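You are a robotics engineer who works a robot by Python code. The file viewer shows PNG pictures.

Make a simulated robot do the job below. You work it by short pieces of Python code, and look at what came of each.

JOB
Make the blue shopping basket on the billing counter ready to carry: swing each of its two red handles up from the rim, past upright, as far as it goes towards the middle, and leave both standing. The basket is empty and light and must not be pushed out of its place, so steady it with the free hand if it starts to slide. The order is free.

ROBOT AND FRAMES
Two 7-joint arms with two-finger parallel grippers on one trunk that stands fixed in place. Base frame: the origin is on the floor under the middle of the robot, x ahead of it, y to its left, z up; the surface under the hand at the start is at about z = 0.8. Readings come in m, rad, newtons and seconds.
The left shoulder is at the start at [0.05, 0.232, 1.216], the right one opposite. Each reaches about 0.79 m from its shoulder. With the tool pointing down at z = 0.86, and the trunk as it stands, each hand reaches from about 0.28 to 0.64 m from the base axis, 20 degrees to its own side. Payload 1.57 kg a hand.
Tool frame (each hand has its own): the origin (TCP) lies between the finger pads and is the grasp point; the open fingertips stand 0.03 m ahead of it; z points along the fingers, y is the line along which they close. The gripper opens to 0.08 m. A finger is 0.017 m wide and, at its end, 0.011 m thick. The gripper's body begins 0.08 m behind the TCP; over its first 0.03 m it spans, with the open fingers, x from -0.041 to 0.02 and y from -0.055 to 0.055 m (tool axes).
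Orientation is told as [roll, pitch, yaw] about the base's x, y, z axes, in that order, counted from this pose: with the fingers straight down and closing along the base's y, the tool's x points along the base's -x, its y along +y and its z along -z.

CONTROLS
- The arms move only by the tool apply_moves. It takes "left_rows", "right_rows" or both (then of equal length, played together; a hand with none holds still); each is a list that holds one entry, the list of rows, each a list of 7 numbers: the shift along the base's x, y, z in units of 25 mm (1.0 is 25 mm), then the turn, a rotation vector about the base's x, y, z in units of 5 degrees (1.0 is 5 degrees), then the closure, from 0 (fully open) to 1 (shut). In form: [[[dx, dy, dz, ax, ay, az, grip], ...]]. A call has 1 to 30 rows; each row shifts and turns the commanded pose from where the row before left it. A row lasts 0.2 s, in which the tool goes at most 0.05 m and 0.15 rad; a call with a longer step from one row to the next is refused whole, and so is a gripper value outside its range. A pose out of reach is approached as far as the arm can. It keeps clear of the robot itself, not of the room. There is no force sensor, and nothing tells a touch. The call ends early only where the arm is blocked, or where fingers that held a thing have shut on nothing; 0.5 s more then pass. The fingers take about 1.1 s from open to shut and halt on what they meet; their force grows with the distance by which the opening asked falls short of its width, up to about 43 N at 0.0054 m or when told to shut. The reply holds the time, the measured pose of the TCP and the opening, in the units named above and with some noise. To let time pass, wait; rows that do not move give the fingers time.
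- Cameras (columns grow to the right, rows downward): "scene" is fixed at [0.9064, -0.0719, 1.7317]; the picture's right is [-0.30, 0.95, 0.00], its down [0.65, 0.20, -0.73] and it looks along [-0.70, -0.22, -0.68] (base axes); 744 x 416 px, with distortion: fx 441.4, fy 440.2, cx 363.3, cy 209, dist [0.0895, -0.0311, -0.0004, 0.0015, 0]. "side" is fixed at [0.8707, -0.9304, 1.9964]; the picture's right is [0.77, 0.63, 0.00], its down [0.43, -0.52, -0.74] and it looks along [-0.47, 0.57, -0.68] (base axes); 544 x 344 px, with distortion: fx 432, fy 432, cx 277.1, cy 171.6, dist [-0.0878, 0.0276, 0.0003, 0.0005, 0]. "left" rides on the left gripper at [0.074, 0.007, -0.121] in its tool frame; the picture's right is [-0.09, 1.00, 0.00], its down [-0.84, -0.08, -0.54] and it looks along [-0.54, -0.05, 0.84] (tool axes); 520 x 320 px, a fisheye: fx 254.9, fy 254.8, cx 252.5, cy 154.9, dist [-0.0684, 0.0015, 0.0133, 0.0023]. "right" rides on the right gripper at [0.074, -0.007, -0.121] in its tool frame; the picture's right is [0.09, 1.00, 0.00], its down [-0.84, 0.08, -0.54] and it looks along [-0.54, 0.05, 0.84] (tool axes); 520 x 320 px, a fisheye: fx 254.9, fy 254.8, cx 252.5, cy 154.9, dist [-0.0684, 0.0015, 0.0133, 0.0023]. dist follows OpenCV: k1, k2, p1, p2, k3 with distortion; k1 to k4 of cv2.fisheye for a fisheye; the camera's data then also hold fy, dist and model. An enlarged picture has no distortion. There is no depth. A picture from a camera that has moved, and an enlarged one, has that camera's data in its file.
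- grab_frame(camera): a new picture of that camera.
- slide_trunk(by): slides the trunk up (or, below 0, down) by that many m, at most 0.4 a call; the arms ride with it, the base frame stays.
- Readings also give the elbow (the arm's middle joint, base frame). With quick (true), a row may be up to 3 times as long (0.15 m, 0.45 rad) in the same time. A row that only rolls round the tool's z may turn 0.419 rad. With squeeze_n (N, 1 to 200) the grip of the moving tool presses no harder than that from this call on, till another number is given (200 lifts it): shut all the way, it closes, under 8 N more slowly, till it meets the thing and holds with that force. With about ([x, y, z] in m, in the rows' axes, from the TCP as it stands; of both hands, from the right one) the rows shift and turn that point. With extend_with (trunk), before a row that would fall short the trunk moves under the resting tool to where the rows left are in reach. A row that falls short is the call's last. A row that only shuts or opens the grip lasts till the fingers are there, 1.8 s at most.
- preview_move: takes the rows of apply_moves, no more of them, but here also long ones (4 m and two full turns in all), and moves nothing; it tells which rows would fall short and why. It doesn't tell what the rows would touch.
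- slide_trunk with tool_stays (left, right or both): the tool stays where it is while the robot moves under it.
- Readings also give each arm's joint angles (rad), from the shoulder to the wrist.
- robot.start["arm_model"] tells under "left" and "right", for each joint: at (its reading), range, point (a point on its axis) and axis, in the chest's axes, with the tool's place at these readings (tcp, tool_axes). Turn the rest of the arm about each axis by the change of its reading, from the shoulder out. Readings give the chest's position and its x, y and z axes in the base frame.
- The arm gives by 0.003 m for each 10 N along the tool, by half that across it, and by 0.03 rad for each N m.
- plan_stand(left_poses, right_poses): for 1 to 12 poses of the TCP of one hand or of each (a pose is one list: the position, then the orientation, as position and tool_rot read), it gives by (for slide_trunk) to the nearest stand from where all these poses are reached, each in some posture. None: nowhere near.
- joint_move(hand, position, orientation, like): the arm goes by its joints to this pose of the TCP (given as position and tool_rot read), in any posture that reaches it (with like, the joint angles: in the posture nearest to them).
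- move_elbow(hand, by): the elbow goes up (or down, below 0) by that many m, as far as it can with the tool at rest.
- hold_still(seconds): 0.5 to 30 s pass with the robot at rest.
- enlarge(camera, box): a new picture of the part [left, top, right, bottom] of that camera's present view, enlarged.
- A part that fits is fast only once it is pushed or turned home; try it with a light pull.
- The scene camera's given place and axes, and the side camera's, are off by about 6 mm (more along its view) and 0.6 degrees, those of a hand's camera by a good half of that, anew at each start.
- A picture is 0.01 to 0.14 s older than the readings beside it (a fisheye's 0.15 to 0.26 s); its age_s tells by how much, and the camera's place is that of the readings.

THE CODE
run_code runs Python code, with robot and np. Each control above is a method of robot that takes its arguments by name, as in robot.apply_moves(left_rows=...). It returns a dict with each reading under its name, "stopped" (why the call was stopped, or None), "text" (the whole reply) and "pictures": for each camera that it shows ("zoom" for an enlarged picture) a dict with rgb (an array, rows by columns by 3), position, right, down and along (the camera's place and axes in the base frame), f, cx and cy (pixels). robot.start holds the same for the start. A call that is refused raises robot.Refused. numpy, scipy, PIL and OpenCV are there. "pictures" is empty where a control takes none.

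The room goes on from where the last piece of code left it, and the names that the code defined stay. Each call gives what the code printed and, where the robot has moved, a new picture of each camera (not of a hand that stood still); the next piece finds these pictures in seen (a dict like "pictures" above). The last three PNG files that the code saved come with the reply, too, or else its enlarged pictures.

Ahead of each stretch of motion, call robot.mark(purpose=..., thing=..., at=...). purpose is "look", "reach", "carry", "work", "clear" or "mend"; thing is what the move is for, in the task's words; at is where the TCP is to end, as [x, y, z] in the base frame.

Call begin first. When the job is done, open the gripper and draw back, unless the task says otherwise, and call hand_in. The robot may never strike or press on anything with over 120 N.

Request:
begin()

```text
The code runs in /workdir/runs/start0.
time: 0.0
left_position: [0.2807, -0.0458, 1.3722]
left_tool_rot: [-0.002, -0.001, 0.001]
left_opening: 0.08
left_joint angles: [2.471, -0.037, -1.391, 1.103, -0.749, 2.011, -1.721]
left_elbow: [0.2306, 0.2013, 1.4474]
right_position: [0.2839, -0.2971, 1.3651]
right_tool_rot: [0.001, -0.001, 0.0]
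right_opening: 0.08
right_joint angles: [-0.012, 2.388, 0.719, 1.592, -0.616, 2.011, -2.562]
right_elbow: [0.0673, -0.4238, 1.4382]
trunk travel left (down, up): [-0.384, 0.058]
chest position: [0.0009, -0.0006, 1.2159]
chest axes: [[1.0, -0.0002, 0.0], [0.0002, 1.0, 0.0], [0.0, 0.0, 1.0]]
at 0 s; pictures: scene, right, left, side
```

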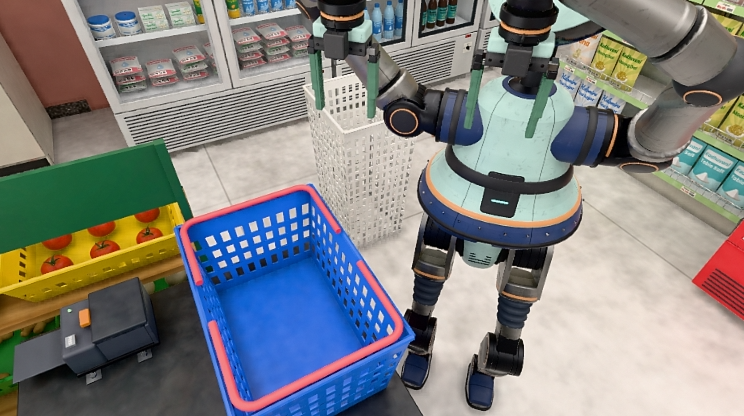

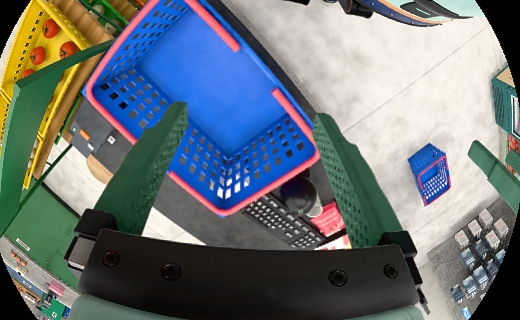

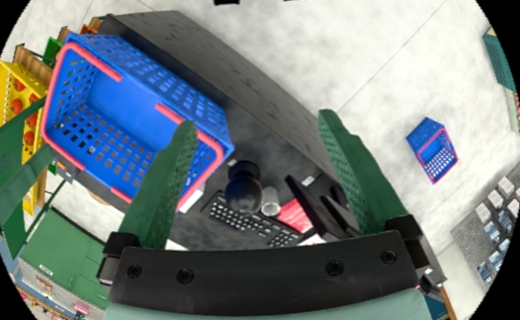

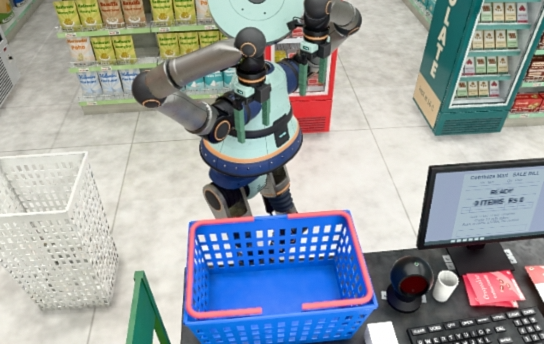

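```python
import json
from PIL import Image
print(robot.start.keys())
for k,v in robot.start['pictures'].items():
    print(k,{a:(b if a!='rgb' else b.shape) for a,b in v.items()})
print(robot.start['arm_model'])
z1=robot.enlarge(camera='scene',box=[160,160,430,416])
z2=robot.enlarge(camera='side',box=[170,190,390,344])
for z in (z1,z2):
    print({a:(b if a!='rgb' else b.shape) for a,b in z['pictures']['zoom'].items()})
```

```text
dict_keys(['stopped', 'text', 'time', 'left_position', 'left_tool_rot', 'left_opening', 'left_joint angles', 'left_elbow', 'right_position', 'right_tool_rot', 'right_opening', 'right_joint angles', 'right_elbow', 'trunk travel left (down, up)', 'chest position', 'chest axes', 'pictures', 'arm_model'])
scene {'position': array([ 0.9064, -0.0719,  1.7317]), 'right': array([-0.2996,  0.9541,  0.    ]), 'down': array([ 0.6514,  0.2045, -0.7307]), 'along': array([-0.6971, -0.2189, -0.6827]), 'f': 441.4, 'cx': 363.3, 'cy': 209.0, 'fy': 440.2, 'dist': array([ 0.0895, -0.0311, -0.0004,  0.0015,  0.    ]), 'model': 'radial', 'age_s': 0.017, 'rgb': (416, 744, 3)}
right {'position': array([ 0.21  , -0.3044,  1.4859]), 'right': array([-0.0935,  0.9956,  0.0016]), 'down': array([0.8373, 0.0778, 0.5413]), 'along': array([ 0.5388,  0.052 , -0.8409]), 'f': 254.9, 'cx': 252.5, 'cy': 154.9, 'fy': 254.8, 'dist': array([-0.0684,  0.0015,  0.0133,  0.0023]), 'model': 'fisheye', 'age_s': 0.211, 'rgb': (320, 520, 3)}
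left {'position': array([ 0.2076, -0.0384,  1.4939]), 'right': array([ 0.0929,  0.9957, -0.0016]), 'down': array([ 0.8376, -0.0773,  0.5409]), 'along': array([ 0.5384, -0.0515, -0.8411]), 'f': 254.9, 'cx': 252.5, 'cy': 154.9, 'fy': 254.8, 'dist': array([-0.0684,  0.0015,  0.0133,  0.0023]), 'model': 'fisheye', 'age_s': 0.199, 'rgb': (320, 520, 3)}
side {'position': array([ 0.8707, -0.9304,  1.9964]), 'right': array([0.773 , 0.6344, 0.    ]), 'down': array([ 0.4291, -0.5229, -0.7365]), 'along': array([-0.4672,  0.5694, -0.6764]), 'f': 432.0, 'cx': 277.1, 'cy': 171.6, 'fy': 432.0, 'dist': array([-0.0878,  0.0276,  0.0003,  0.0005,  0.    ]), 'model': 'radial', 'age_s': 0.027, 'rgb': (344, 544, 3)}
{'left': {'at': [2.47069, -0.03665, -1.39155, 1.1034, -0.74962, 2.00992, -1.7202], 'range': [[-1.15192, 2.96706], [-0.40143, 2.56563], [-2.56563, 2.56563], [0.03491, 2.51327], [-2.86234, 2.86234], [-2.00713, 2.00713], [-3.00197, 3.00197]], 'point': [[0.05, 0.1677, 0.0], [0.05, 0.2321, 0.0], [0.1049, 0.2288, 0.0692], [0.2297, 0.2016, 0.2322], [0.2546, 0.1283, 0.2843], [0.2808, -0.0451, 0.3669], [0.2808, -0.0452, 0.3119]], 'axis': [[0.0, -1.0, 0.0], [-0.7833, 0.0, 0.6217], [-0.6213, 0.0367, -0.7827], [0.7667, -0.1781, -0.6169], [-0.1353, 0.8944, -0.4264], [0.9888, 0.1492, -0.0007], [0.0005, 0.0014, 1.0]], 'slides': [False, False, False, False, False, False, False], 'tcp': [0.2807, -0.0454, 0.1569], 'tool_axes': [[-1.0, -0.0004, 0.0005], [-0.0004, 1.0, -0.0014], [-0.0005, -0.0014, -1.0]]}, 'right': {'at': [-0.01309, 2.38709, 0.71925, 1.59244, -0.61593, 2.00992, -2.56267], 'range': [[-1.15192, 2.96706], [-0.40143, 2.56563], [-2.56563, 2.56563], [0.03491, 2.51327], [-2.86234, 2.86234], [-2.00713, 2.00713], [-3.00197, 3.00197]], 'point': [[0.05, -0.1677, 0.0], [0.05, -0.2321, 0.0], [0.0508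, -0.2926, 0.0644], [0.068, -0.4242, 0.2234], [0.1376, -0.3926, 0.2769], [0.2844, -0.2967, 0.3594], [0.2844, -0.2966, 0.3044]], 'axis': [[0.0, -1.0, 0.0], [-0.9999, 0.0, 0.0131], [0.0095, -0.6849, 0.7286], [-0.652, 0.5482, 0.5238], [0.7578, 0.4948, 0.4254], [-0.5472, 0.837, 0.0013], [-0.0004, 0.0013, -1.0]], 'slides': [False, False, False, False, False, False, False], 'tcp': [0.2843, -0.2964, 0.1494], 'tool_axes': [[-1.0, -0.0001, 0.0004], [-0.0001, 1.0, 0.0013], [-0.0004, 0.0013, -1.0]]}}
{'position': array([ 0.9064, -0.0719,  1.7317]), 'right': array([-0.2996,  0.9541,  0.    ]), 'down': array([ 0.6514,  0.2045, -0.7307]), 'along': array([-0.6971, -0.2189, -0.6827]), 'f': 727.9, 'cx': 482.1, 'cy': 80.6, 'age_s': 0.017, 'rgb': (417, 744, 3)}
{'position': array([ 0.8707, -0.9304,  1.9964]), 'right': array([0.773 , 0.6344, 0.    ]), 'down': array([ 0.4291, -0.5229, -0.7365]), 'along': array([-0.4672,  0.5694, -0.6764]), 'f': 949.3, 'cx': 265.5, 'cy': -40.5, 'age_s': 0.027, 'rgb': (346, 544, 3)}
at 0 s; pictures: 002_zoom.png, 003_zoom.png
```

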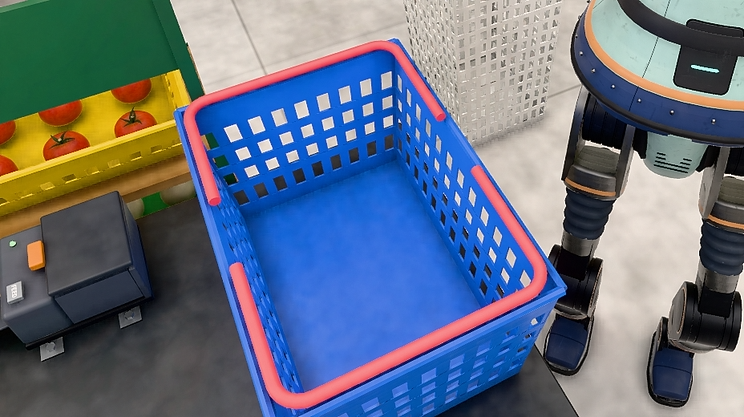

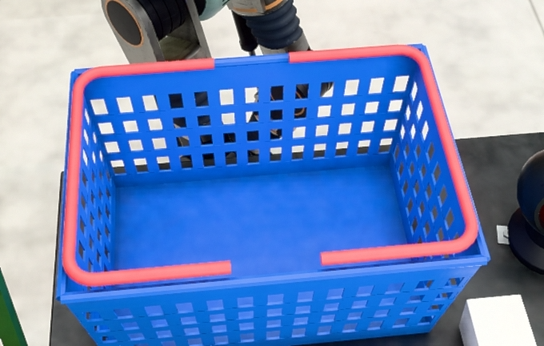

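```python
import cv2
def ray(c,u,v):
    if 'dist' in c:
        K=np.array([[c['f'],0,c['cx']],[0,c.get('fy',c['f']),c['cy']],[0,0,1]])
        p=np.array([[[u,v]]],float)
        if c['model']=='fisheye': q=cv2.fisheye.undistortPoints(p,K,np.array(c['dist']))
        else: q=cv2.undistortPoints(p,K,np.array(c['dist']))
        x,y=q[0,0]
    else:
        x=(u-c['cx'])/c['f'];y=(v-c['cy'])/c['f']
    d=x*np.array(c['right'])+y*np.array(c['down'])+np.array(c['along'])
    return np.array(c['position']),d/np.linalg.norm(d)
def tri(*obs):
    A=np.zeros((3,3));b=np.zeros(3);rs=[]
    for c,u,v in obs:
        o,d=ray(c,u,v);M=np.eye(3)-np.outer(d,d);A+=M;b+=M@o;rs.append((o,M))
    p=np.linalg.solve(A,b)
    return p,[float(np.linalg.norm(M@(p-o))) for o,M in rs]
def proj(c,P):
    P=np.atleast_2d(P)-c['position']
    Q=np.stack([P@c['right'],P@c['down'],P@c['along']],1)
    K=np.array([[c['f'],0,c['cx']],[0,c.get('fy',c['f']),c['cy']],[0,0,1]])
    if 'dist' in c:
        if c['model']=='fisheye':
            r=np.hypot(Q[:,0],Q[:,1]);th=np.arctan2(r,Q[:,2]);k=c['dist']
            td=th*(1+k[0]*th**2+k[1]*th**4+k[2]*th**6+k[3]*th**8)
            return np.stack([K[0,0]*td*Q[:,0]/r+K[0,2],K[1,1]*td*Q[:,1]/r+K[1,2]],1)
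        return cv2.projectPoints(Q,np.zeros(3),np.zeros(3),K,np.array(c['dist']))[0][:,0]
    return np.stack([K[0,0]*Q[:,0]/Q[:,2]+K[0,2],K[1,1]*Q[:,1]/Q[:,2]+K[1,2]],1)
def onz(c,u,v,z):
    o,d=ray(c,u,v);return o+d*(z-o[2])/d[2]
np.set_printoptions(precision=4,suppress=True)
S=z1['pictures']['zoom'];D=z2['pictures']['zoom'];P0=robot.start['pictures']
pts={'A_near':((441,117),(214,63)),'A_far':((215,202),(231,267)),'B_near':((476,170),(290,57)),'B_far':((236,266),(321,258)),
'cA_near':((397,39),(73,70)),'cA_far':((175,110),(56,297)),'cB_near':((567,288),(425,44))}
for k,(a,b) in pts.items():
    print(k,*tri((S,*a),(D,*b)))
za=robot.enlarge(camera='scene',box=[290,175,390,285])
zb=robot.enlarge(camera='scene',box=[330,290,430,380])
zc=robot.enlarge(camera='side',box=[300,270,390,330])
```

```text
A_near [ 0.2842 -0.3248  1.0389] [0.001255820313497362, 0.0012558203134973495]
A_far [ 0.4948 -0.5341  1.0361] [0.0018477904292494097, 0.0018477904292494647]
B_near [ 0.3567 -0.2528  1.0394] [0.0008773582443661271, 0.0008773582443661345]
B_far [ 0.5653 -0.4628  1.0375] [0.0021645806279386327, 0.002164580627938494]
cA_near [ 0.1403 -0.4473  1.0283] [0.0009936878440809577, 0.0009936878440809096]
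cA_far [ 0.3685 -0.6786  1.0269] [0.0007004071311806175, 0.0007004071311805982]
cB_near [ 0.4797 -0.111   1.0321] [0.0021152272145945335, 0.00211522721459451]
at 0 s; pictures: 004_zoom.png, 005_zoom.png, 006_zoom.png
```

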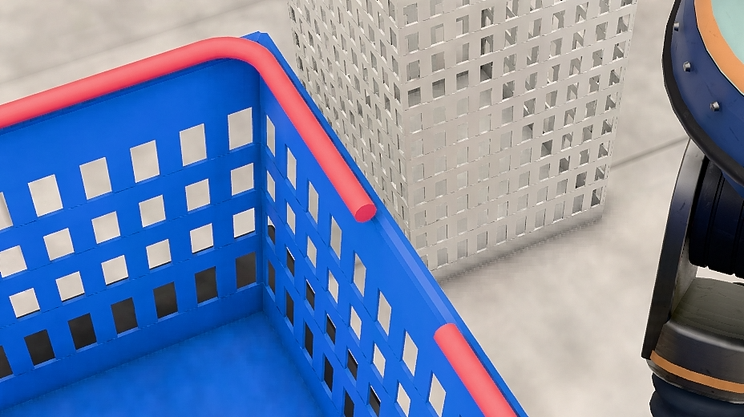

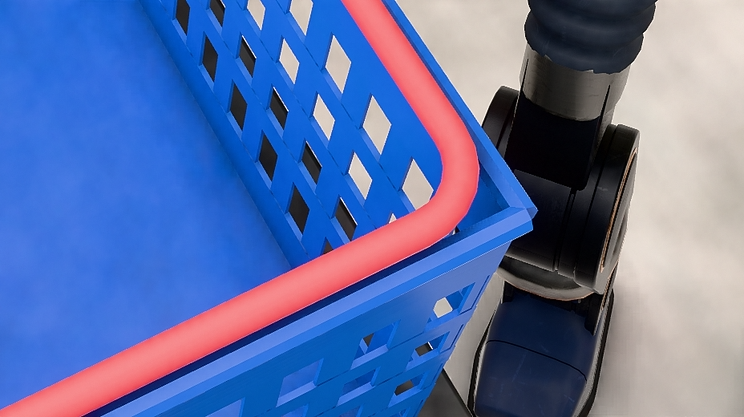

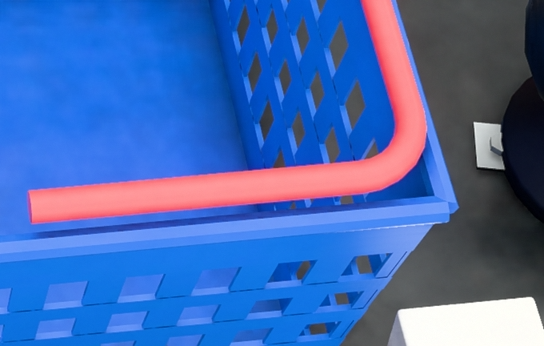

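```python
zr=robot.enlarge(camera='right',box=[70,0,340,230])
zl=robot.enlarge(camera='left',box=[30,20,250,220])
zr2=robot.enlarge(camera='right',box=[200,130,330,225])
for z in (zr,zl,zr2):
    print({a:(b if a!='rgb' else b.shape) for a,b in z['pictures']['zoom'].items()})
```

```text
{'position': array([ 0.21  , -0.3044,  1.4859]), 'right': array([-0.0935,  0.9956,  0.0016]), 'down': array([0.8373, 0.0778, 0.5413]), 'along': array([ 0.5388,  0.052 , -0.8409]), 'f': 326.2, 'cx': 378.5, 'cy': 355.8, 'age_s': 0.211, 'rgb': (520, 520, 3)}
{'position': array([ 0.2076, -0.0384,  1.4939]), 'right': array([ 0.0929,  0.9957, -0.0016]), 'down': array([ 0.8376, -0.0773,  0.5409]), 'along': array([ 0.5384, -0.0515, -0.8411]), 'f': 329.1, 'cx': 523.0, 'cy': 352.9, 'age_s': 0.199, 'rgb': (520, 520, 3)}
{'position': array([ 0.21  , -0.3044,  1.4859]), 'right': array([-0.0935,  0.9956,  0.0016]), 'down': array([0.8373, 0.0778, 0.5413]), 'along': array([ 0.5388,  0.052 , -0.8409]), 'f': 957.5, 'cx': 207.2, 'cy': 167.2, 'age_s': 0.211, 'rgb': (520, 520, 3)}
at 0 s; pictures: 007_zoom.png, 008_zoom.png, 009_zoom.png
```

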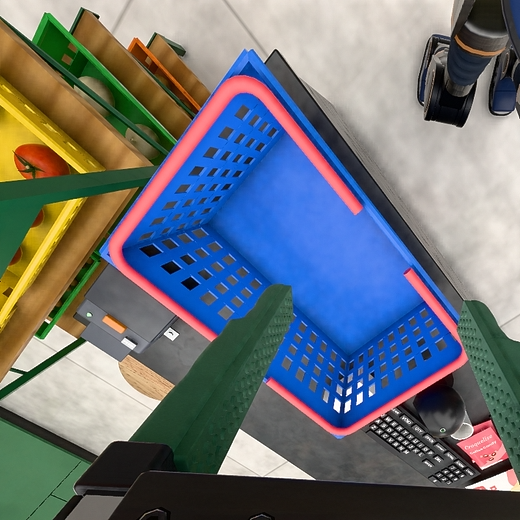

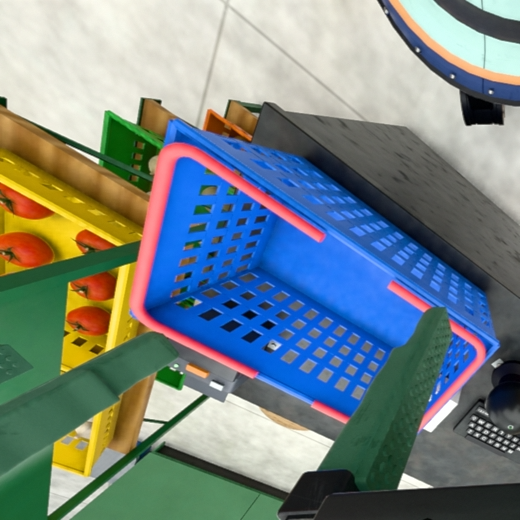

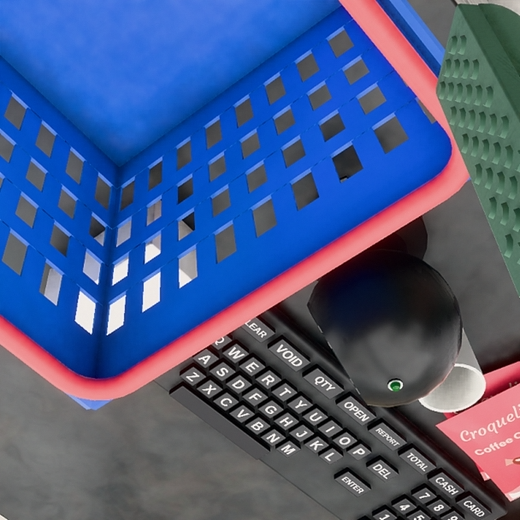

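```python
from scipy.spatial.transform import Rotation as Rot
from scipy.optimize import least_squares
from scipy.ndimage import map_coordinates
RZ=zr['pictures']['zoom'];LZ=zl['pictures']['zoom']
def frame(m):
    u=np.array([np.cos(m[3]),np.sin(m[3]),0]);w=np.array([u[1],-u[0],0]);return np.array(m[:3]),u,w
# m: cx,cy,z,yaw,halfw,hinge_off,L,rad,angA,angB
def hpts(m,sg,ang,n=10):
    c,u,w=frame(m);h=c+sg*m[5]*u;d=sg*u*np.cos(ang)+np.array([0,0,1])*np.sin(ang)
    P=[];T=[]
    for s in (-1,1):
        for t in np.linspace(0.015,m[6]-0.045,n): P.append(h+s*m[4]*w+t*d);T.append(d)
    for t in np.linspace(-1,1,2*n)*(m[4]-0.045): P.append(h+m[6]*d+t*w);T.append(w)
    return np.array(P),np.array(T)
def allpts(m):
    a=hpts(m,-1,m[8]);b=hpts(m,1,m[9]);return np.vstack([a[0],b[0]]),np.vstack([a[1],b[1]])
def adj(c,e):
    c=dict(c);B=np.stack([c['right'],c['down'],c['along']],1)
    c['position']=c['position']+B@e[:3];B2=B@Rot.from_rotvec(e[3:]).as_matrix()
    c['right'],c['down'],c['along']=B2.T;return c
def redness(c):
    im=c['rgb'].astype(float);return im[...,0]-np.maximum(im[...,1],im[...,2]*0.9)
def measure(c,P,T,rad,srch=2.5):
    im=c['rgb'].astype(float);R=redness(c);out=[]
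    for i,(p,t) in enumerate(zip(P,T)):
        v=p-c['position']
        if v@c['along']<0.02: continue
        n3=np.cross(t,v);n3/=np.linalg.norm(n3)
        q=proj(c,[p,p+t*0.002,p+n3*rad]);tt=q[1]-q[0];tt/=np.linalg.norm(tt);n=np.array([-tt[1],tt[0]])
        hw=(q[2]-q[0])@n
        if hw<0:n=-n;hw=-hw
        s=np.arange(-hw*(1+srch)-3,hw*(1+srch)+3,0.2);xy=q[0]+s[:,None]*n
        if xy.min()<1 or xy[:,0].max()>R.shape[1]-2 or xy[:,1].max()>R.shape[0]-2: continue
        r=map_coordinates(R,[xy[:,1],xy[:,0]],order=1);bl=map_coordinates(im[...,2]-im[...,1],[xy[:,1],xy[:,0]],order=1);rr=map_coordinates(im[...,0],[xy[:,1],xy[:,0]],order=1)
        k=(r>0)&(bl>-12)&(rr>105)&(rr-map_coordinates(im[...,1],[xy[:,1],xy[:,0]],order=1)>35)
        idx=np.where(k)[0]
        if len(idx)<3 or idx[0]==0 or idx[-1]==len(s)-1 or len(idx)!=idx[-1]-idx[0]+1: continue
        wd=s[idx[-1]]-s[idx[0]]
        if not 0.7<wd/(2*hw)<1.35: continue
        out.append((i,xy[idx[0]],xy[idx[-1]]))
    return out
def resid_cam(c,ms,P,T,rad):
    r=[]
    for i,a,b in ms:
        for e,sg in ((a,-1),(b,1)):
            o,d=ray(c,*e);n=np.cross(T[i],d);n/=np.linalg.norm(n)
            r.append(((o-P[i])@n-sg*rad)/np.linalg.norm(P[i]-o)*c['f'])
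    return r
m=np.array([0.425,-0.394,1.038,np.pi/4,0.148,0.051,0.175,0.0075,0,0])
cams=[S,D,RZ,LZ];sig=[(0.005,0.008)]*2+[(0.002,0.004)]*2
ends=[{(-1,-1):(441,117),(-1,1):(215,202),(1,-1):(476,170),(1,1):(236,266)},{(-1,-1):(214,63),(-1,1):(231,267),(1,-1):(290,57),(1,1):(321,258)},{(-1,-1):(359,210),(1,-1):(408,272)},{(-1,-1):(322,237),(1,-1):(391,286),(-1,1):(256,377),(1,1):(314,404)}]
E=np.zeros((4,6))
for it in range(3):
    P,T=allpts(m);MS=[measure(adj(c,e),P,T,m[7],2.5 if it==0 else 1) for c,e in zip(cams,E)]
    def f(x):
        mm=x[:10];EE=x[10:].reshape(-1,6);P,T=allpts(mm);r=[];c0,u,w=frame(mm)
        for c,e,ms,sg,en in zip(cams,EE,MS,sig,ends):
            ca=adj(c,e);r+=resid_cam(ca,ms,P,T,mm[7]);r+=list(e[:3]/sg[0])+list(e[3:]/sg[1])
            for (a,b),px in en.items(): r+=list((proj(ca,c0+a*mm[5]*u+b*mm[4]*w)[0]-px)/1.5)
        return np.array(r)
    sol=least_squares(f,np.r_[m,E.ravel()],loss='soft_l1',x_scale=0.01);m=sol.x[:10];E=sol.x[10:].reshape(-1,6)
    print([len(a) for a in MS],m,np.std(sol.fun))
print(E);print(np.sqrt(np.diag(np.linalg.inv(sol.jac.T@sol.jac)))[:10])
CA=[adj(c,e) for c,e in zip(cams,E)]
c0,u,w=frame(m)
def loc(p): return np.array([(p-c0)@u,(p-c0)@w,p[2]])
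for k,(a,b) in pts.items():
    p,e=tri((CA[0],*a),(CA[1],*b));print(k,p,loc(p),e)
```

```text
[79, 80, 78, 68] [ 0.4277 -0.3921  1.036   0.7865  0.1496  0.051   0.1783  0.0071  0.0072
 -0.0049] 0.2925912015860834
[80, 80, 79, 67] [ 0.4278 -0.3922  1.0359  0.7863  0.1496  0.051   0.1782  0.0071  0.008
 -0.0048] 0.3040774486138379
[80, 80, 79, 67] [ 0.4279 -0.3921  1.036   0.7863  0.1496  0.051   0.1782  0.0071  0.0078
 -0.005 ] 0.30617391986214554
[[ 0.0021 -0.0005 -0.0088 -0.0054  0.0001  0.0009]
 [ 0.0001 -0.0023  0.0015 -0.0026  0.0026  0.0006]
 [-0.0002  0.001   0.0045 -0.0038 -0.0021  0.0017]
 [-0.001  -0.0016 -0.0018  0.006  -0.0023 -0.0013]]
[0.0026 0.002  0.0036 0.0028 0.0007 0.0007 0.0011 0.0001 0.0064 0.0064]
A_near [ 0.2866 -0.322   1.0357] [-0.0502 -0.1495  1.0357] [0.0004200960900742141, 0.0004200960900743276]
A_far [ 0.4984 -0.5328  1.0349] [-0.0497  0.1493  1.0349] [1.1922636948622908e-05, 1.1922636948576443e-05]
B_near [ 0.359  -0.2496  1.0357] [ 0.0522 -0.1494  1.0357] [3.137034769543137e-05, 3.137034769539215e-05]
B_far [ 0.569  -0.4614  1.0359] [0.0507 0.1488 1.0359] [0.0002359392169896066, 0.00023593921698976397]
cA_near [ 0.1429 -0.4447  1.0256] [-0.2385 -0.1645  1.0256] [0.0001112255206659402, 0.00011122552066590655]
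cA_far [ 0.3722 -0.6771  1.0262] [-0.241   0.1619  1.0262] [0.0011016187185004917, 0.001101618718500561]
cB_near [ 0.482  -0.1065  1.027 ] [ 0.2404 -0.1634  1.027 ] [0.0012016559503401666, 0.0012016559503401482]
at 0 s; pictures: none, as the robot has not moved
```

```python
p,e=tri((adj(P0['scene'],E[0]),163,140),(adj(P0['side'],E[1]),140,272));print('board',p,loc(p),e)
zg=robot.enlarge(camera='scene',box=[280,10,420,130])['pictures']['zoom']
zh=robot.enlarge(camera='side',box=[215,70,295,150])['pictures']['zoom']
def overlay(c,Ps,name,col=(255,255,0),sc=1):
    im=np.ascontiguousarray(c['rgb']).copy()
    if sc!=1: im=cv2.resize(im,None,fx=sc,fy=sc,interpolation=cv2.INTER_CUBIC)
    for q in proj(c,Ps): cv2.circle(im,(int(round((q[0]+.5)*sc-.5)),int(round((q[1]+.5)*sc-.5))),2,col,-1)
    if name: Image.fromarray(im).save(name)
    return im
tp=np.array(robot.start['right_position'])
tips=[tp+[dx,s*dy,-0.03] for dx in(-0.0085,0.0085) for dy in (0.04,0.051) for s in(-1,1)]
overlay(adj(zg,E[0]),tips,'a.png');overlay(adj(zh,E[1]),tips,'b.png')
def W(a,b,z): return np.array([*(c0+a*u+b*w)[:2],z])
ZB=adj(zb['pictures']['zoom'],E[0])
overlay(ZB,[W(a,b,z) for b in(-0.163,-0.15,-0.12,-0.08,-0.04) for a,z in((0.24,1.028),(0.24,1.02),(0.232,1.028),(0.229,1.036))],'c.png',sc=2);
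```

```text
board [ 0.294  -0.7005  1.1994] [-0.3128  0.1232  1.1994] [0.0015994487644522457, 0.0015994487644523175]
at 0 s; pictures: a.png, b.png, c.png
```

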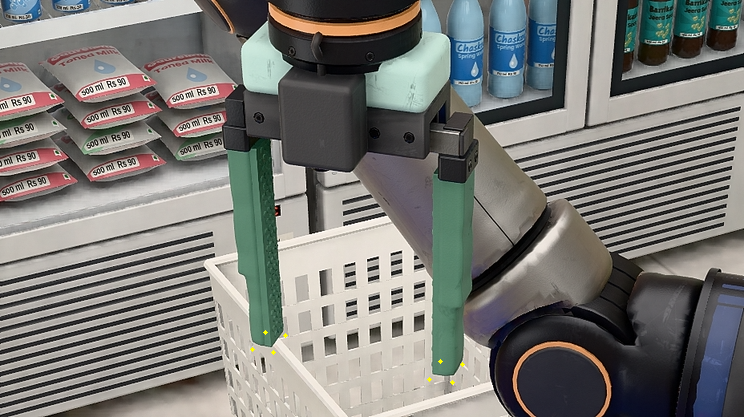

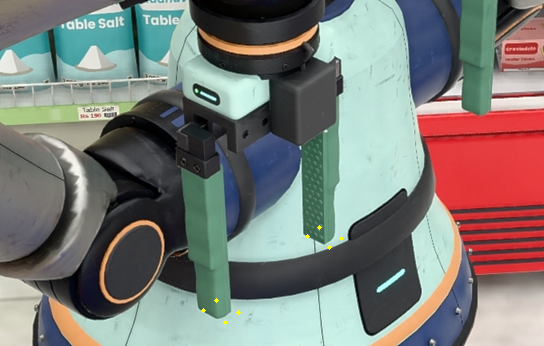

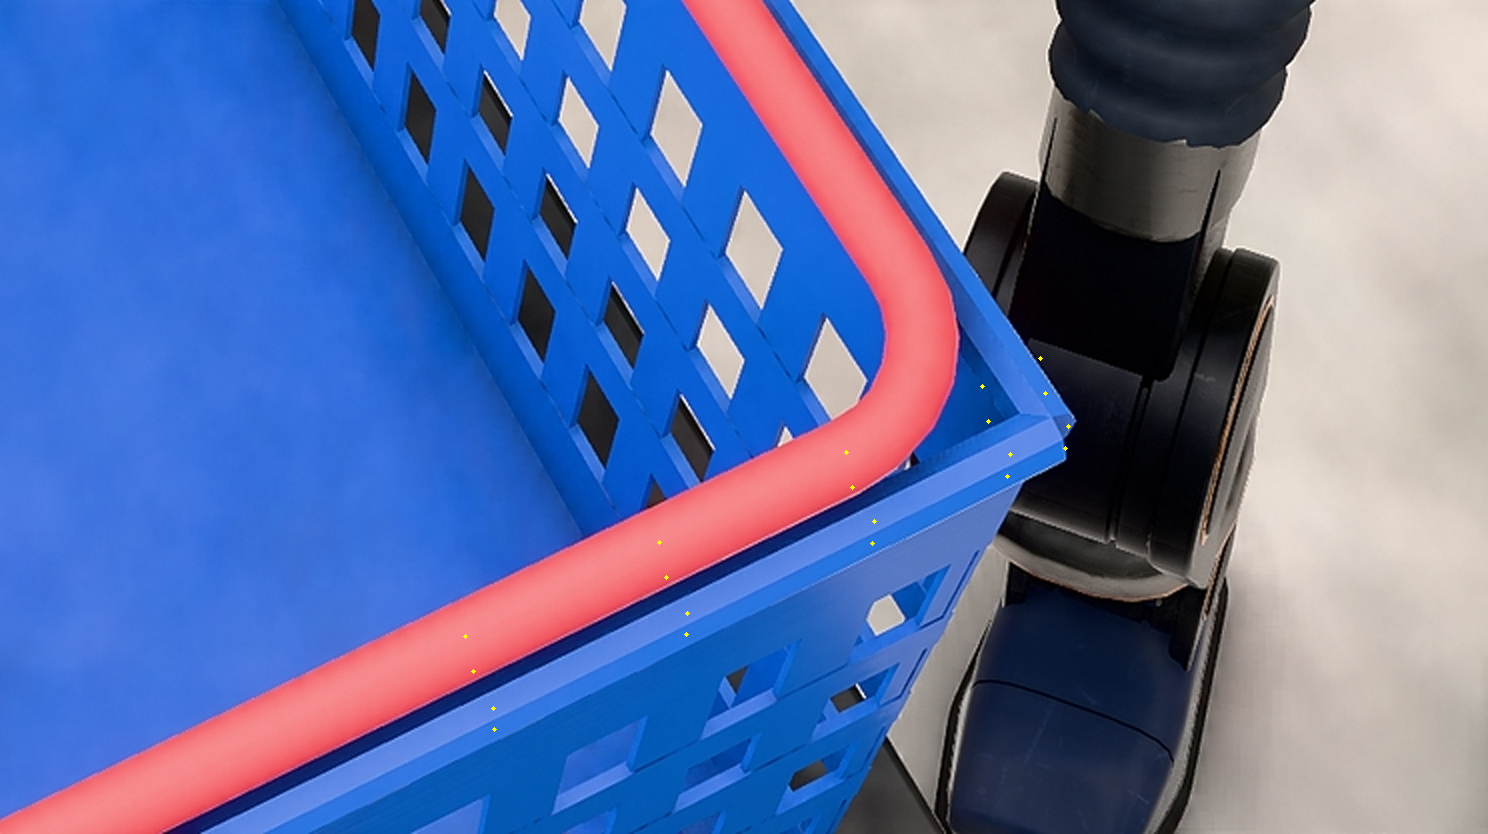

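```python
R0=np.diag([-1.,1,-1]);Z=np.array([0,0,1.])
def Rtool(psi):
    p=np.radians(psi);z=np.sin(p)*u-np.cos(p)*Z;y=np.cos(p)*u+np.sin(p)*Z
    return np.stack([np.cross(y,z),y,z],1)
def Rread(r): return Rot.from_euler('xyz',r).as_matrix()@R0
def bar(sg,ang,b=0):
    a=np.radians(ang);return c0+sg*u*(m[5]+m[6]*np.cos(a))+Z*m[6]*np.sin(a)+b*w
def gp(sg,ang,psi,depth,b=0,side=0):
    R=Rtool(psi);return bar(sg,ang,b)-(0.03-depth)*R[:,2]+side*R[:,1],R
def mkrows(cur,poses):
    rows=[];p,R=cur
    for q,Q,g in poses:
        rows.append([*map(float,(q-p)/0.025),*map(float,np.degrees(Rot.from_matrix(Q@R.T).as_rotvec())/5),float(g)]);p,R=q,Q
    return rows
def line(a,b,n,g0,g1,ease=True):
    out=[];rv=Rot.from_matrix(b[1]@a[1].T).as_rotvec()
    for i in range(1,n+1):
        t=i/n;s=0.5*t+0.5*(3*t*t-2*t**3) if ease else t
        out.append((a[0]+(b[0]-a[0])*s,Rot.from_rotvec(rv*s).as_matrix()@a[1],g0+(g1-g0)*t))
    return out
cur=(np.array(robot.start['right_position']),Rread(robot.start['right_tool_rot']))
way=[gp(1,0,31,-0.035),gp(1,0,31,0.01),gp(1,30,28,0.01),gp(1,60,20,0.015),gp(1,90,10,0.015),gp(1,105,5,0.015),gp(1,105,5,-0.03),gp(-1,50,-15,-0.03),gp(-1,0,-31,-0.035),gp(-1,0,-31,0.01),gp(-1,30,-28,0.01),gp(-1,60,-5,0.015),gp(-1,85,25,0.015),gp(-1,105,30,0.012,side=0.033),gp(-1,105,30,-0.08,side=0.02)]
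r=robot.preview_move(right_rows=[mkrows(cur,[(*a,0) for a in way])]);print(r['text'])
for a in way: print(a[0])
```

```text
every row is in reach
[ 0.5661 -0.2536  1.0917]
[ 0.5825 -0.2372  1.0532]
[ 0.5663 -0.2534  1.1428]
[ 0.5232 -0.2966  1.2045]
[ 0.462  -0.3579  1.229 ]
[ 0.4303 -0.3896  1.2231]
[ 0.4276 -0.3924  1.268 ]
[ 0.3219 -0.4983  1.2305]
[ 0.2896 -0.5306  1.0917]
[ 0.2732 -0.5471  1.0532]
[ 0.2894 -0.5308  1.1428]
[ 0.3298 -0.4903  1.2053]
[ 0.3764 -0.4437  1.2272]
[ 0.4383 -0.3817  1.2403]
[ 0.3978 -0.4222  1.3135]
at 0 s; pictures: scene, side
```

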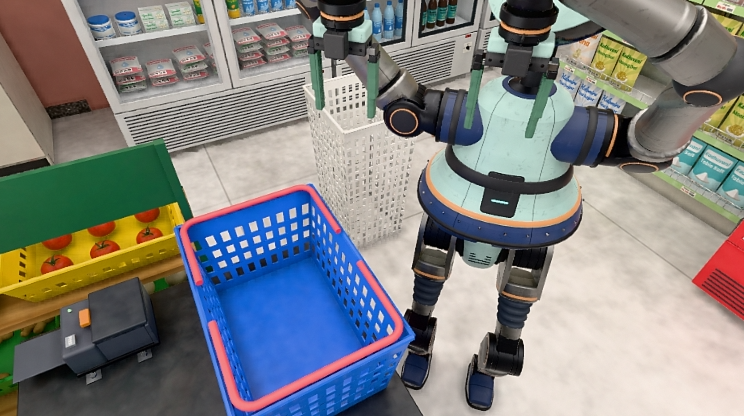

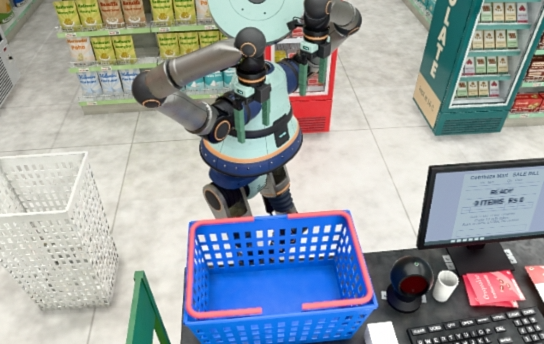

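```python
def go(poses,**kw):
    global cur,last
    r=robot.apply_moves(right_rows=[mkrows(cur,poses)],**kw);last=r
    cur=(poses[-1][0],poses[-1][1])
    print(r['text']);print('stopped',r['stopped'],'err',np.array(r['right_position'])-cur[0],Rot.from_matrix(Rread(r['right_tool_rot'])@cur[1].T).as_rotvec())
    return r
tgt=gp(1,0,31,-0.03)
robot.mark(purpose='reach',thing='first red handle of the basket',at=list(map(float,tgt[0])))
go(line(cur,tgt,13,0,0.5));
```

```text
time: 3.1
left_position: [0.2806, -0.046, 1.3722]
left_tool_rot: [-0.002, -0.001, 0.001]
left_opening: 0.08
left_joint angles: [2.471, -0.037, -1.391, 1.103, -0.75, 2.011, -1.721]
left_elbow: [0.2306, 0.2013, 1.4474]
right_position: [0.5691, -0.2505, 1.0876]
right_tool_rot: [0.541, 0.003, -0.787]
right_opening: 0.0399
right_joint angles: [-0.867, 2.421, 0.611, 1.475, -0.691, 0.749, -2.124]
right_elbow: [0.2365, -0.4203, 1.3515]
right joints allow a turn about the tool's z of: [5.236, -1.047]
trunk travel left (down, up): [-0.384, 0.058]
chest position: [0.0008, -0.0008, 1.2159]
chest axes: [[1.0, 0.0, 0.0001], [0.0, 1.0, 0.0002], [-0.0001, -0.0002, 1.0]]
stopped None err [0.0012 0.0013 0.0001] [ 0.0021  0.0022 -0.0025]
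at 3 s; pictures: scene, right, side
```

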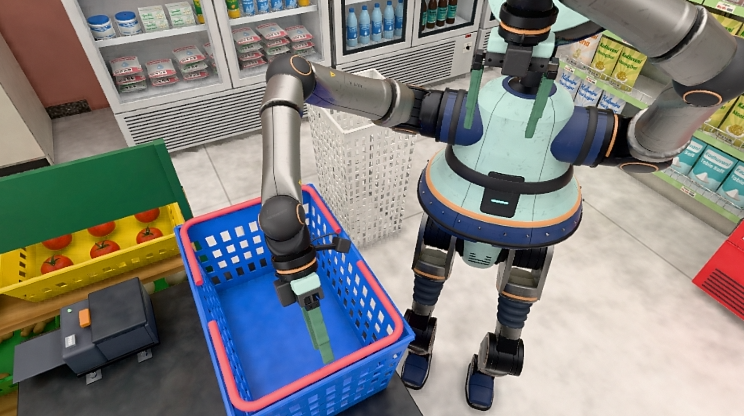

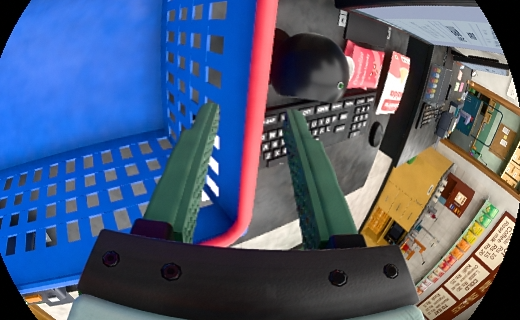

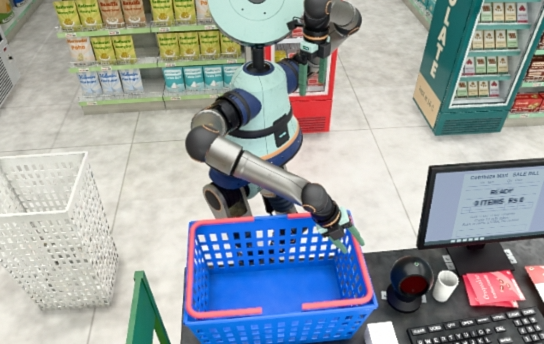

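```python
def zoom(cam,box): return robot.enlarge(camera=cam,box=box)['pictures']['zoom']
def tippts(r,hand='right'):
    p=np.array(r[hand+'_position']);R=Rread(r[hand+'_tool_rot']);o=r[hand+'_opening']/2
    return [p+R@[dx,s*(o+dy),0.03] for dx in(-0.0085,0.0085) for dy in (0,0.011) for s in(-1,1)]
r1=last;R1full=seen['right']
h1=zoom('right',[170,20,340,190]);s1=zoom('scene',[285,320,375,390]);d1=zoom('side',[315,205,385,265])
P,T=allpts(m)
overlay(adj(h1,E[2]),np.vstack([tippts(last),P[60:]]),'a.png',sc=2)
overlay(adj(s1,E[0]),np.vstack([tippts(last),P]),'b.png')
overlay(adj(d1,E[1]),np.vstack([tippts(last),P]),'c.png',sc=2);
```

```text
at 3 s; pictures: a.png, b.png, c.png
```

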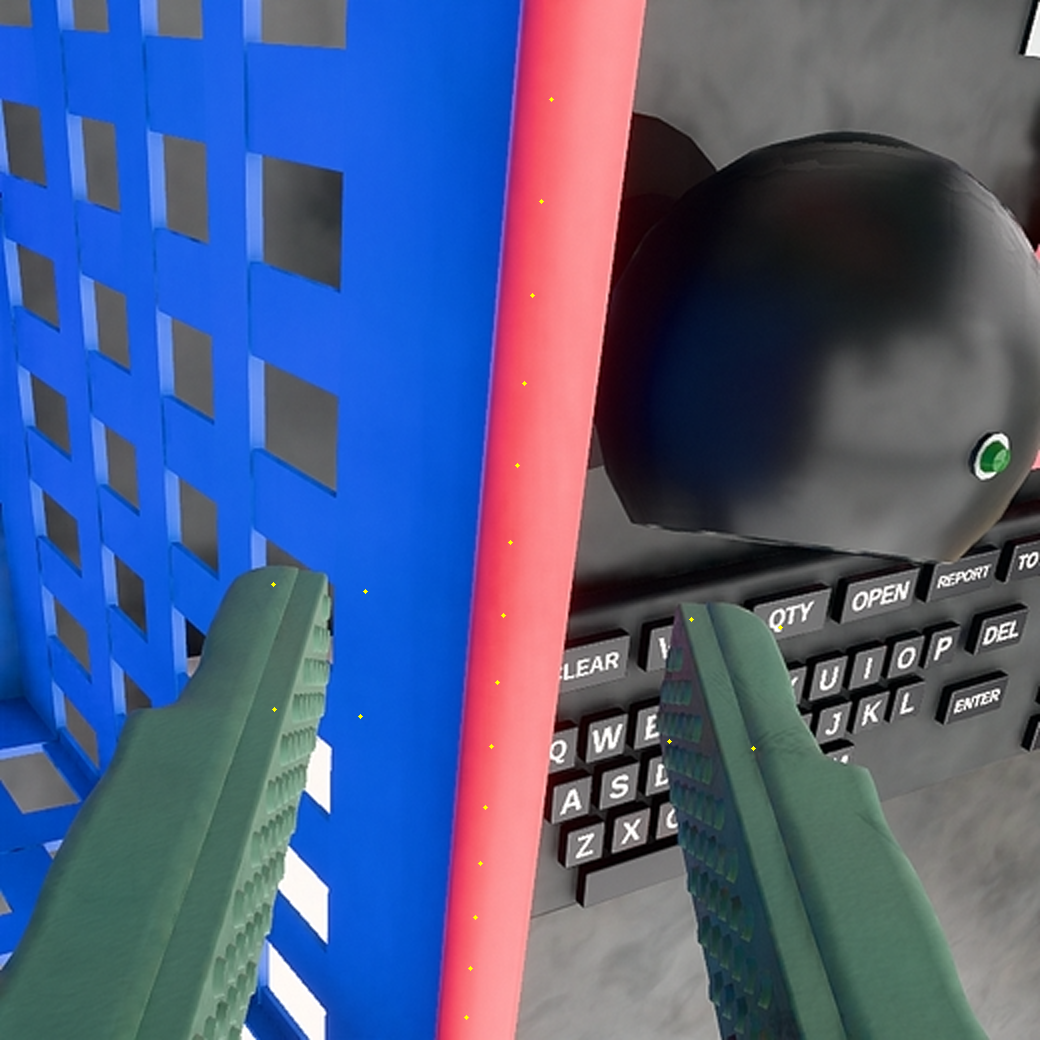

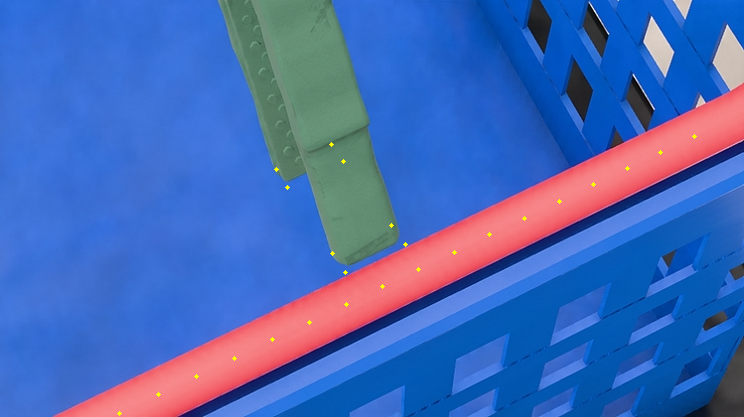

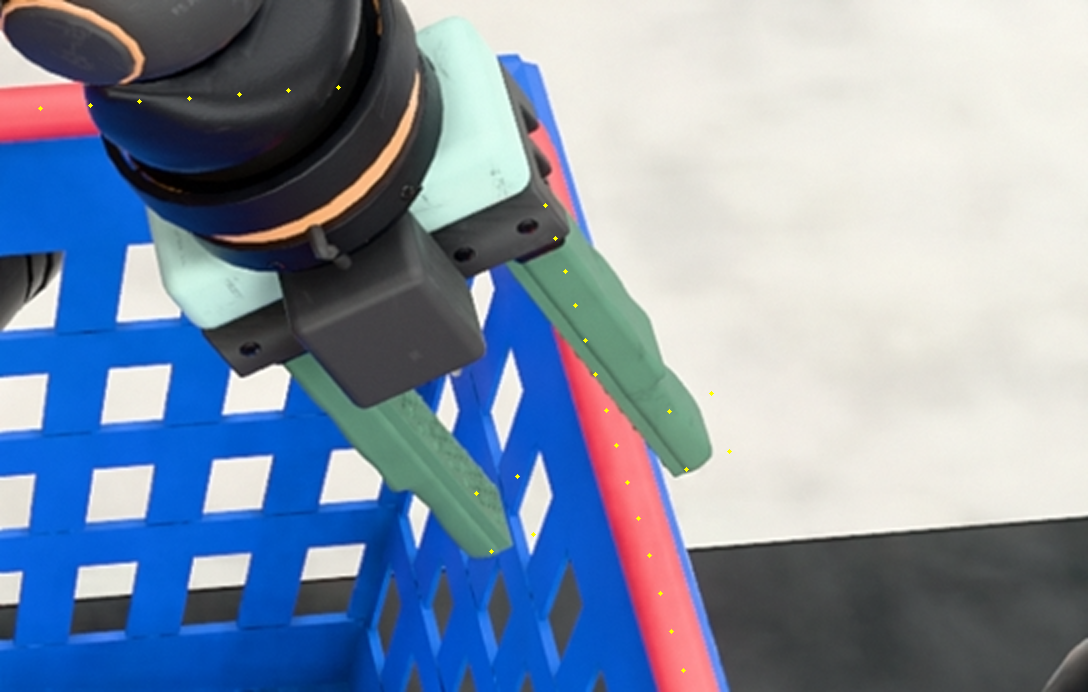

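```python
def toolpt(r,v,hand='right'): return np.array(r[hand+'_position'])+Rread(r[hand+'_tool_rot'])@np.array(v)
views=[(S,0,ends[0]),(D,1,ends[1]),(RZ,2,ends[2]),(LZ,3,ends[3]),(h1,2,{}),(R1full,2,{}),(s1,0,{})]
fixed=[(h1,2,toolpt(r1,[0.0075,0,0.03]),(251.5,293.5),3),(d1,1,toolpt(r1,[-0.0075,0,0.03]),(297,254.5),1.5),(s1,0,toolpt(r1,[0,0.030,0.029]),(371,251),4),
 (zg,0,toolpt(robot.start,[-0.0075,0,0.03]),(353,360),3),(zh,1,toolpt(robot.start,[-0.0075,0,0.03]),(277,277),3)]
for it in range(2):
    P,T=allpts(m);MS=[measure(adj(c,E[k]),P,T,m[7],1) for c,k,_ in views]
    def f(x):
        mm=x[:10];EE=x[10:].reshape(-1,6);P,T=allpts(mm);r=[];c0,u,w=frame(mm)
        for e,sg in zip(EE,sig): r+=list(e[:3]/sg[0])+list(e[3:]/sg[1])
        for j,((c,k,en),ms) in enumerate(zip(views,MS)):
            ca=adj(c,EE[k]);r+=list(np.array(resid_cam(ca,ms,P,T,mm[7]))*(0.4 if j in(4,6) else 1))
            for (a,b),px in en.items(): r+=list((proj(ca,c0+a*mm[5]*u+b*mm[4]*w)[0]-px)/1.5)
        for c,k,p,px,s_ in fixed: r+=list((proj(adj(c,EE[k]),p)[0]-px)/s_)
        return np.array(r)
    sol=least_squares(f,np.r_[m,E.ravel()],loss='soft_l1',x_scale=0.01);m=sol.x[:10];E=sol.x[10:].reshape(-1,6)
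    print([len(a) for a in MS],m,np.std(sol.fun),sol.fun[-10:])
print(E)
c0,u,w=frame(m)
print('bar in tool',Rread(r1['right_tool_rot']).T@(bar(1,np.degrees(m[9]))-r1['right_position']))
P,T=allpts(m)
overlay(adj(h1,E[2]),np.vstack([tippts(last),P[60:]]),'a.png',sc=1)
overlay(adj(d1,E[1]),np.vstack([tippts(last),P]),'c.png',sc=2);
```

```text
[80, 80, 79, 67, 14, 17, 14] [ 0.4311 -0.3889  1.0392  0.7869  0.1487  0.0506  0.177   0.0071  0.0046
 -0.0012] 0.341964989868026 [ 1.6486  0.2647 -0.1559 -0.2617 -0.2932  0.076  -0.6736  0.7077 -0.1311
  0.4531]
[80, 80, 79, 67, 14, 17, 14] [ 0.431  -0.3889  1.0391  0.787   0.1487  0.0506  0.177   0.0071  0.0044
 -0.0012] 0.3393016589320202 [ 1.677   0.2399 -0.1539 -0.2746 -0.333   0.0307 -0.6453  0.7348 -0.0819
  0.4895]
[[ 0.0009 -0.0012 -0.0079 -0.0072  0.0021 -0.0017]
 [ 0.0019 -0.0019  0.0074 -0.0014  0.0044 -0.0017]
 [ 0.0014  0.0029  0.0066 -0.0079 -0.0006  0.0002]
 [-0.001   0.0002 -0.0004  0.0023  0.0001 -0.0016]]
bar in tool [0.     0.0025 0.0583]
at 3 s; pictures: a.png, c.png
```

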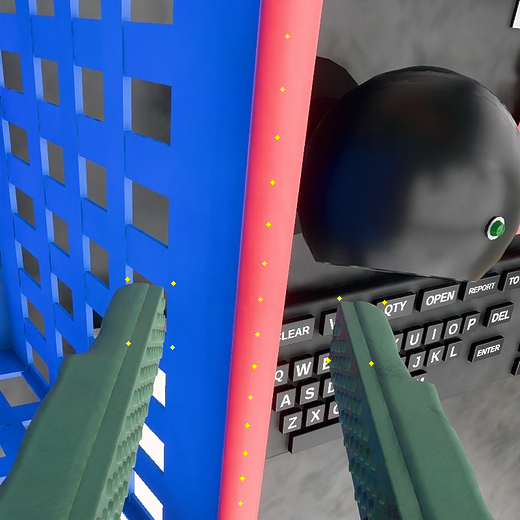

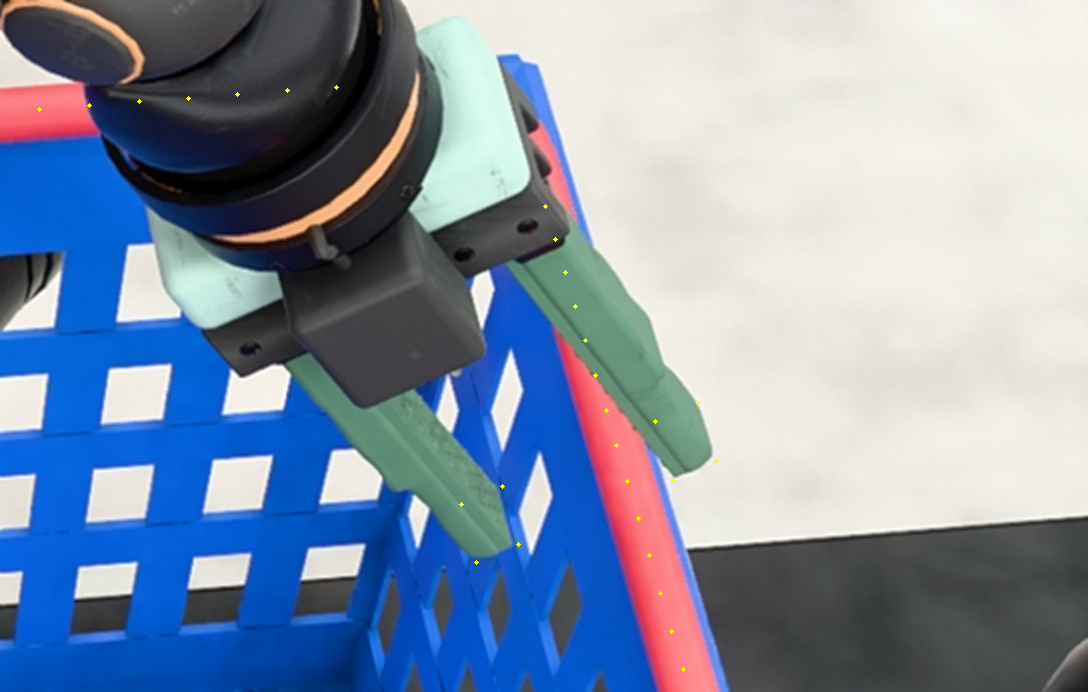

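```python
tgt=gp(1,0,31,0.011)
robot.mark(purpose='reach',thing='first red handle of the basket',at=list(map(float,tgt[0])))
go(line(cur,tgt,4,0.5,0.6)+[(*tgt,1.0)],squeeze_n=8)
def fitstate(obs,st0,srch=1.5,its=3):
    # st: du,dw,dyaw,angA,angB
    st=np.array(st0,float)
    def mk(s):
        mm=m.copy();mm[:3]=c0+s[0]*u+s[1]*w;mm[3]+=s[2];mm[8:10]=np.radians(s[3:5]);return mm
    for it in range(its):
        P,T=allpts(mk(st));MS=[measure(c,P,T,m[7],srch if it==0 else 0.7) for c in obs];s0=st.copy()
        def f(s):
            P,T=allpts(mk(s));r=list((s-s0)*[10,10,10,.01,.01])
            for c,ms in zip(obs,MS): r+=resid_cam(c,ms,P,T,m[7])
            return np.array(r)
        so=least_squares(f,st,loss='cauchy',x_scale=[.001,.001,.003,.3,.3]);st=so.x
    print('state du,dw,dyaw,A,B',st,[(sum(i<40 for i,_,_ in a),sum(i>=40 for i,_,_ in a)) for a in MS],np.std(so.fun))
    return st,mk(st)
def look(st0,hand=True,srch=1.5):
    global ob
    ob=[adj(zoom('scene',[140,150,440,416]),E[0]),adj(zoom('side',[170,150,390,344]),E[1])]
    st,mm=fitstate(ob,st0,srch);P,T=allpts(mm)
    overlay(ob[0],P[::2],'a.png',sc=2);overlay(ob[1],P[::2],'b.png',sc=2)
    if hand: overlay(adj(zoom('right',[170,40,340,210]),E[2]),P,'c.png')
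    return st
st=look([0,0,0,0,0])
```

```text
time: 6.0
left_position: [0.2808, -0.0458, 1.3722]
left_tool_rot: [-0.002, -0.001, 0.001]
left_opening: 0.08
left_joint angles: [2.471, -0.037, -1.391, 1.103, -0.75, 2.011, -1.721]
left_elbow: [0.2306, 0.2013, 1.4474]
right_position: [0.5845, -0.2334, 1.0548]
right_tool_rot: [0.539, 0.005, -0.787]
right_opening: 0.0138
right_joint angles: [-0.981, 2.484, 0.637, 1.415, -0.681, 0.684, -2.131]
right_elbow: [0.2571, -0.4021, 1.3358]
right joints allow a turn about the tool's z of: [5.236, -1.047]
trunk travel left (down, up): [-0.384, 0.058]
chest position: [0.0009, -0.0006, 1.2159]
chest axes: [[1.0, 0.0, 0.0], [0.0, 1.0, 0.0], [0.0, 0.0, 1.0]]
stopped None err [-0.0003  0.0012 -0.0006] [ 0.0021  0.005  -0.0032]
state du,dw,dyaw,A,B [ 0.001  -0.     -0.0004  0.2648  0.1624] [(35, 38), (40, 24)] 0.24242484880166626
at 6 s; pictures: scene, right, side, a.png, b.png, c.png
```

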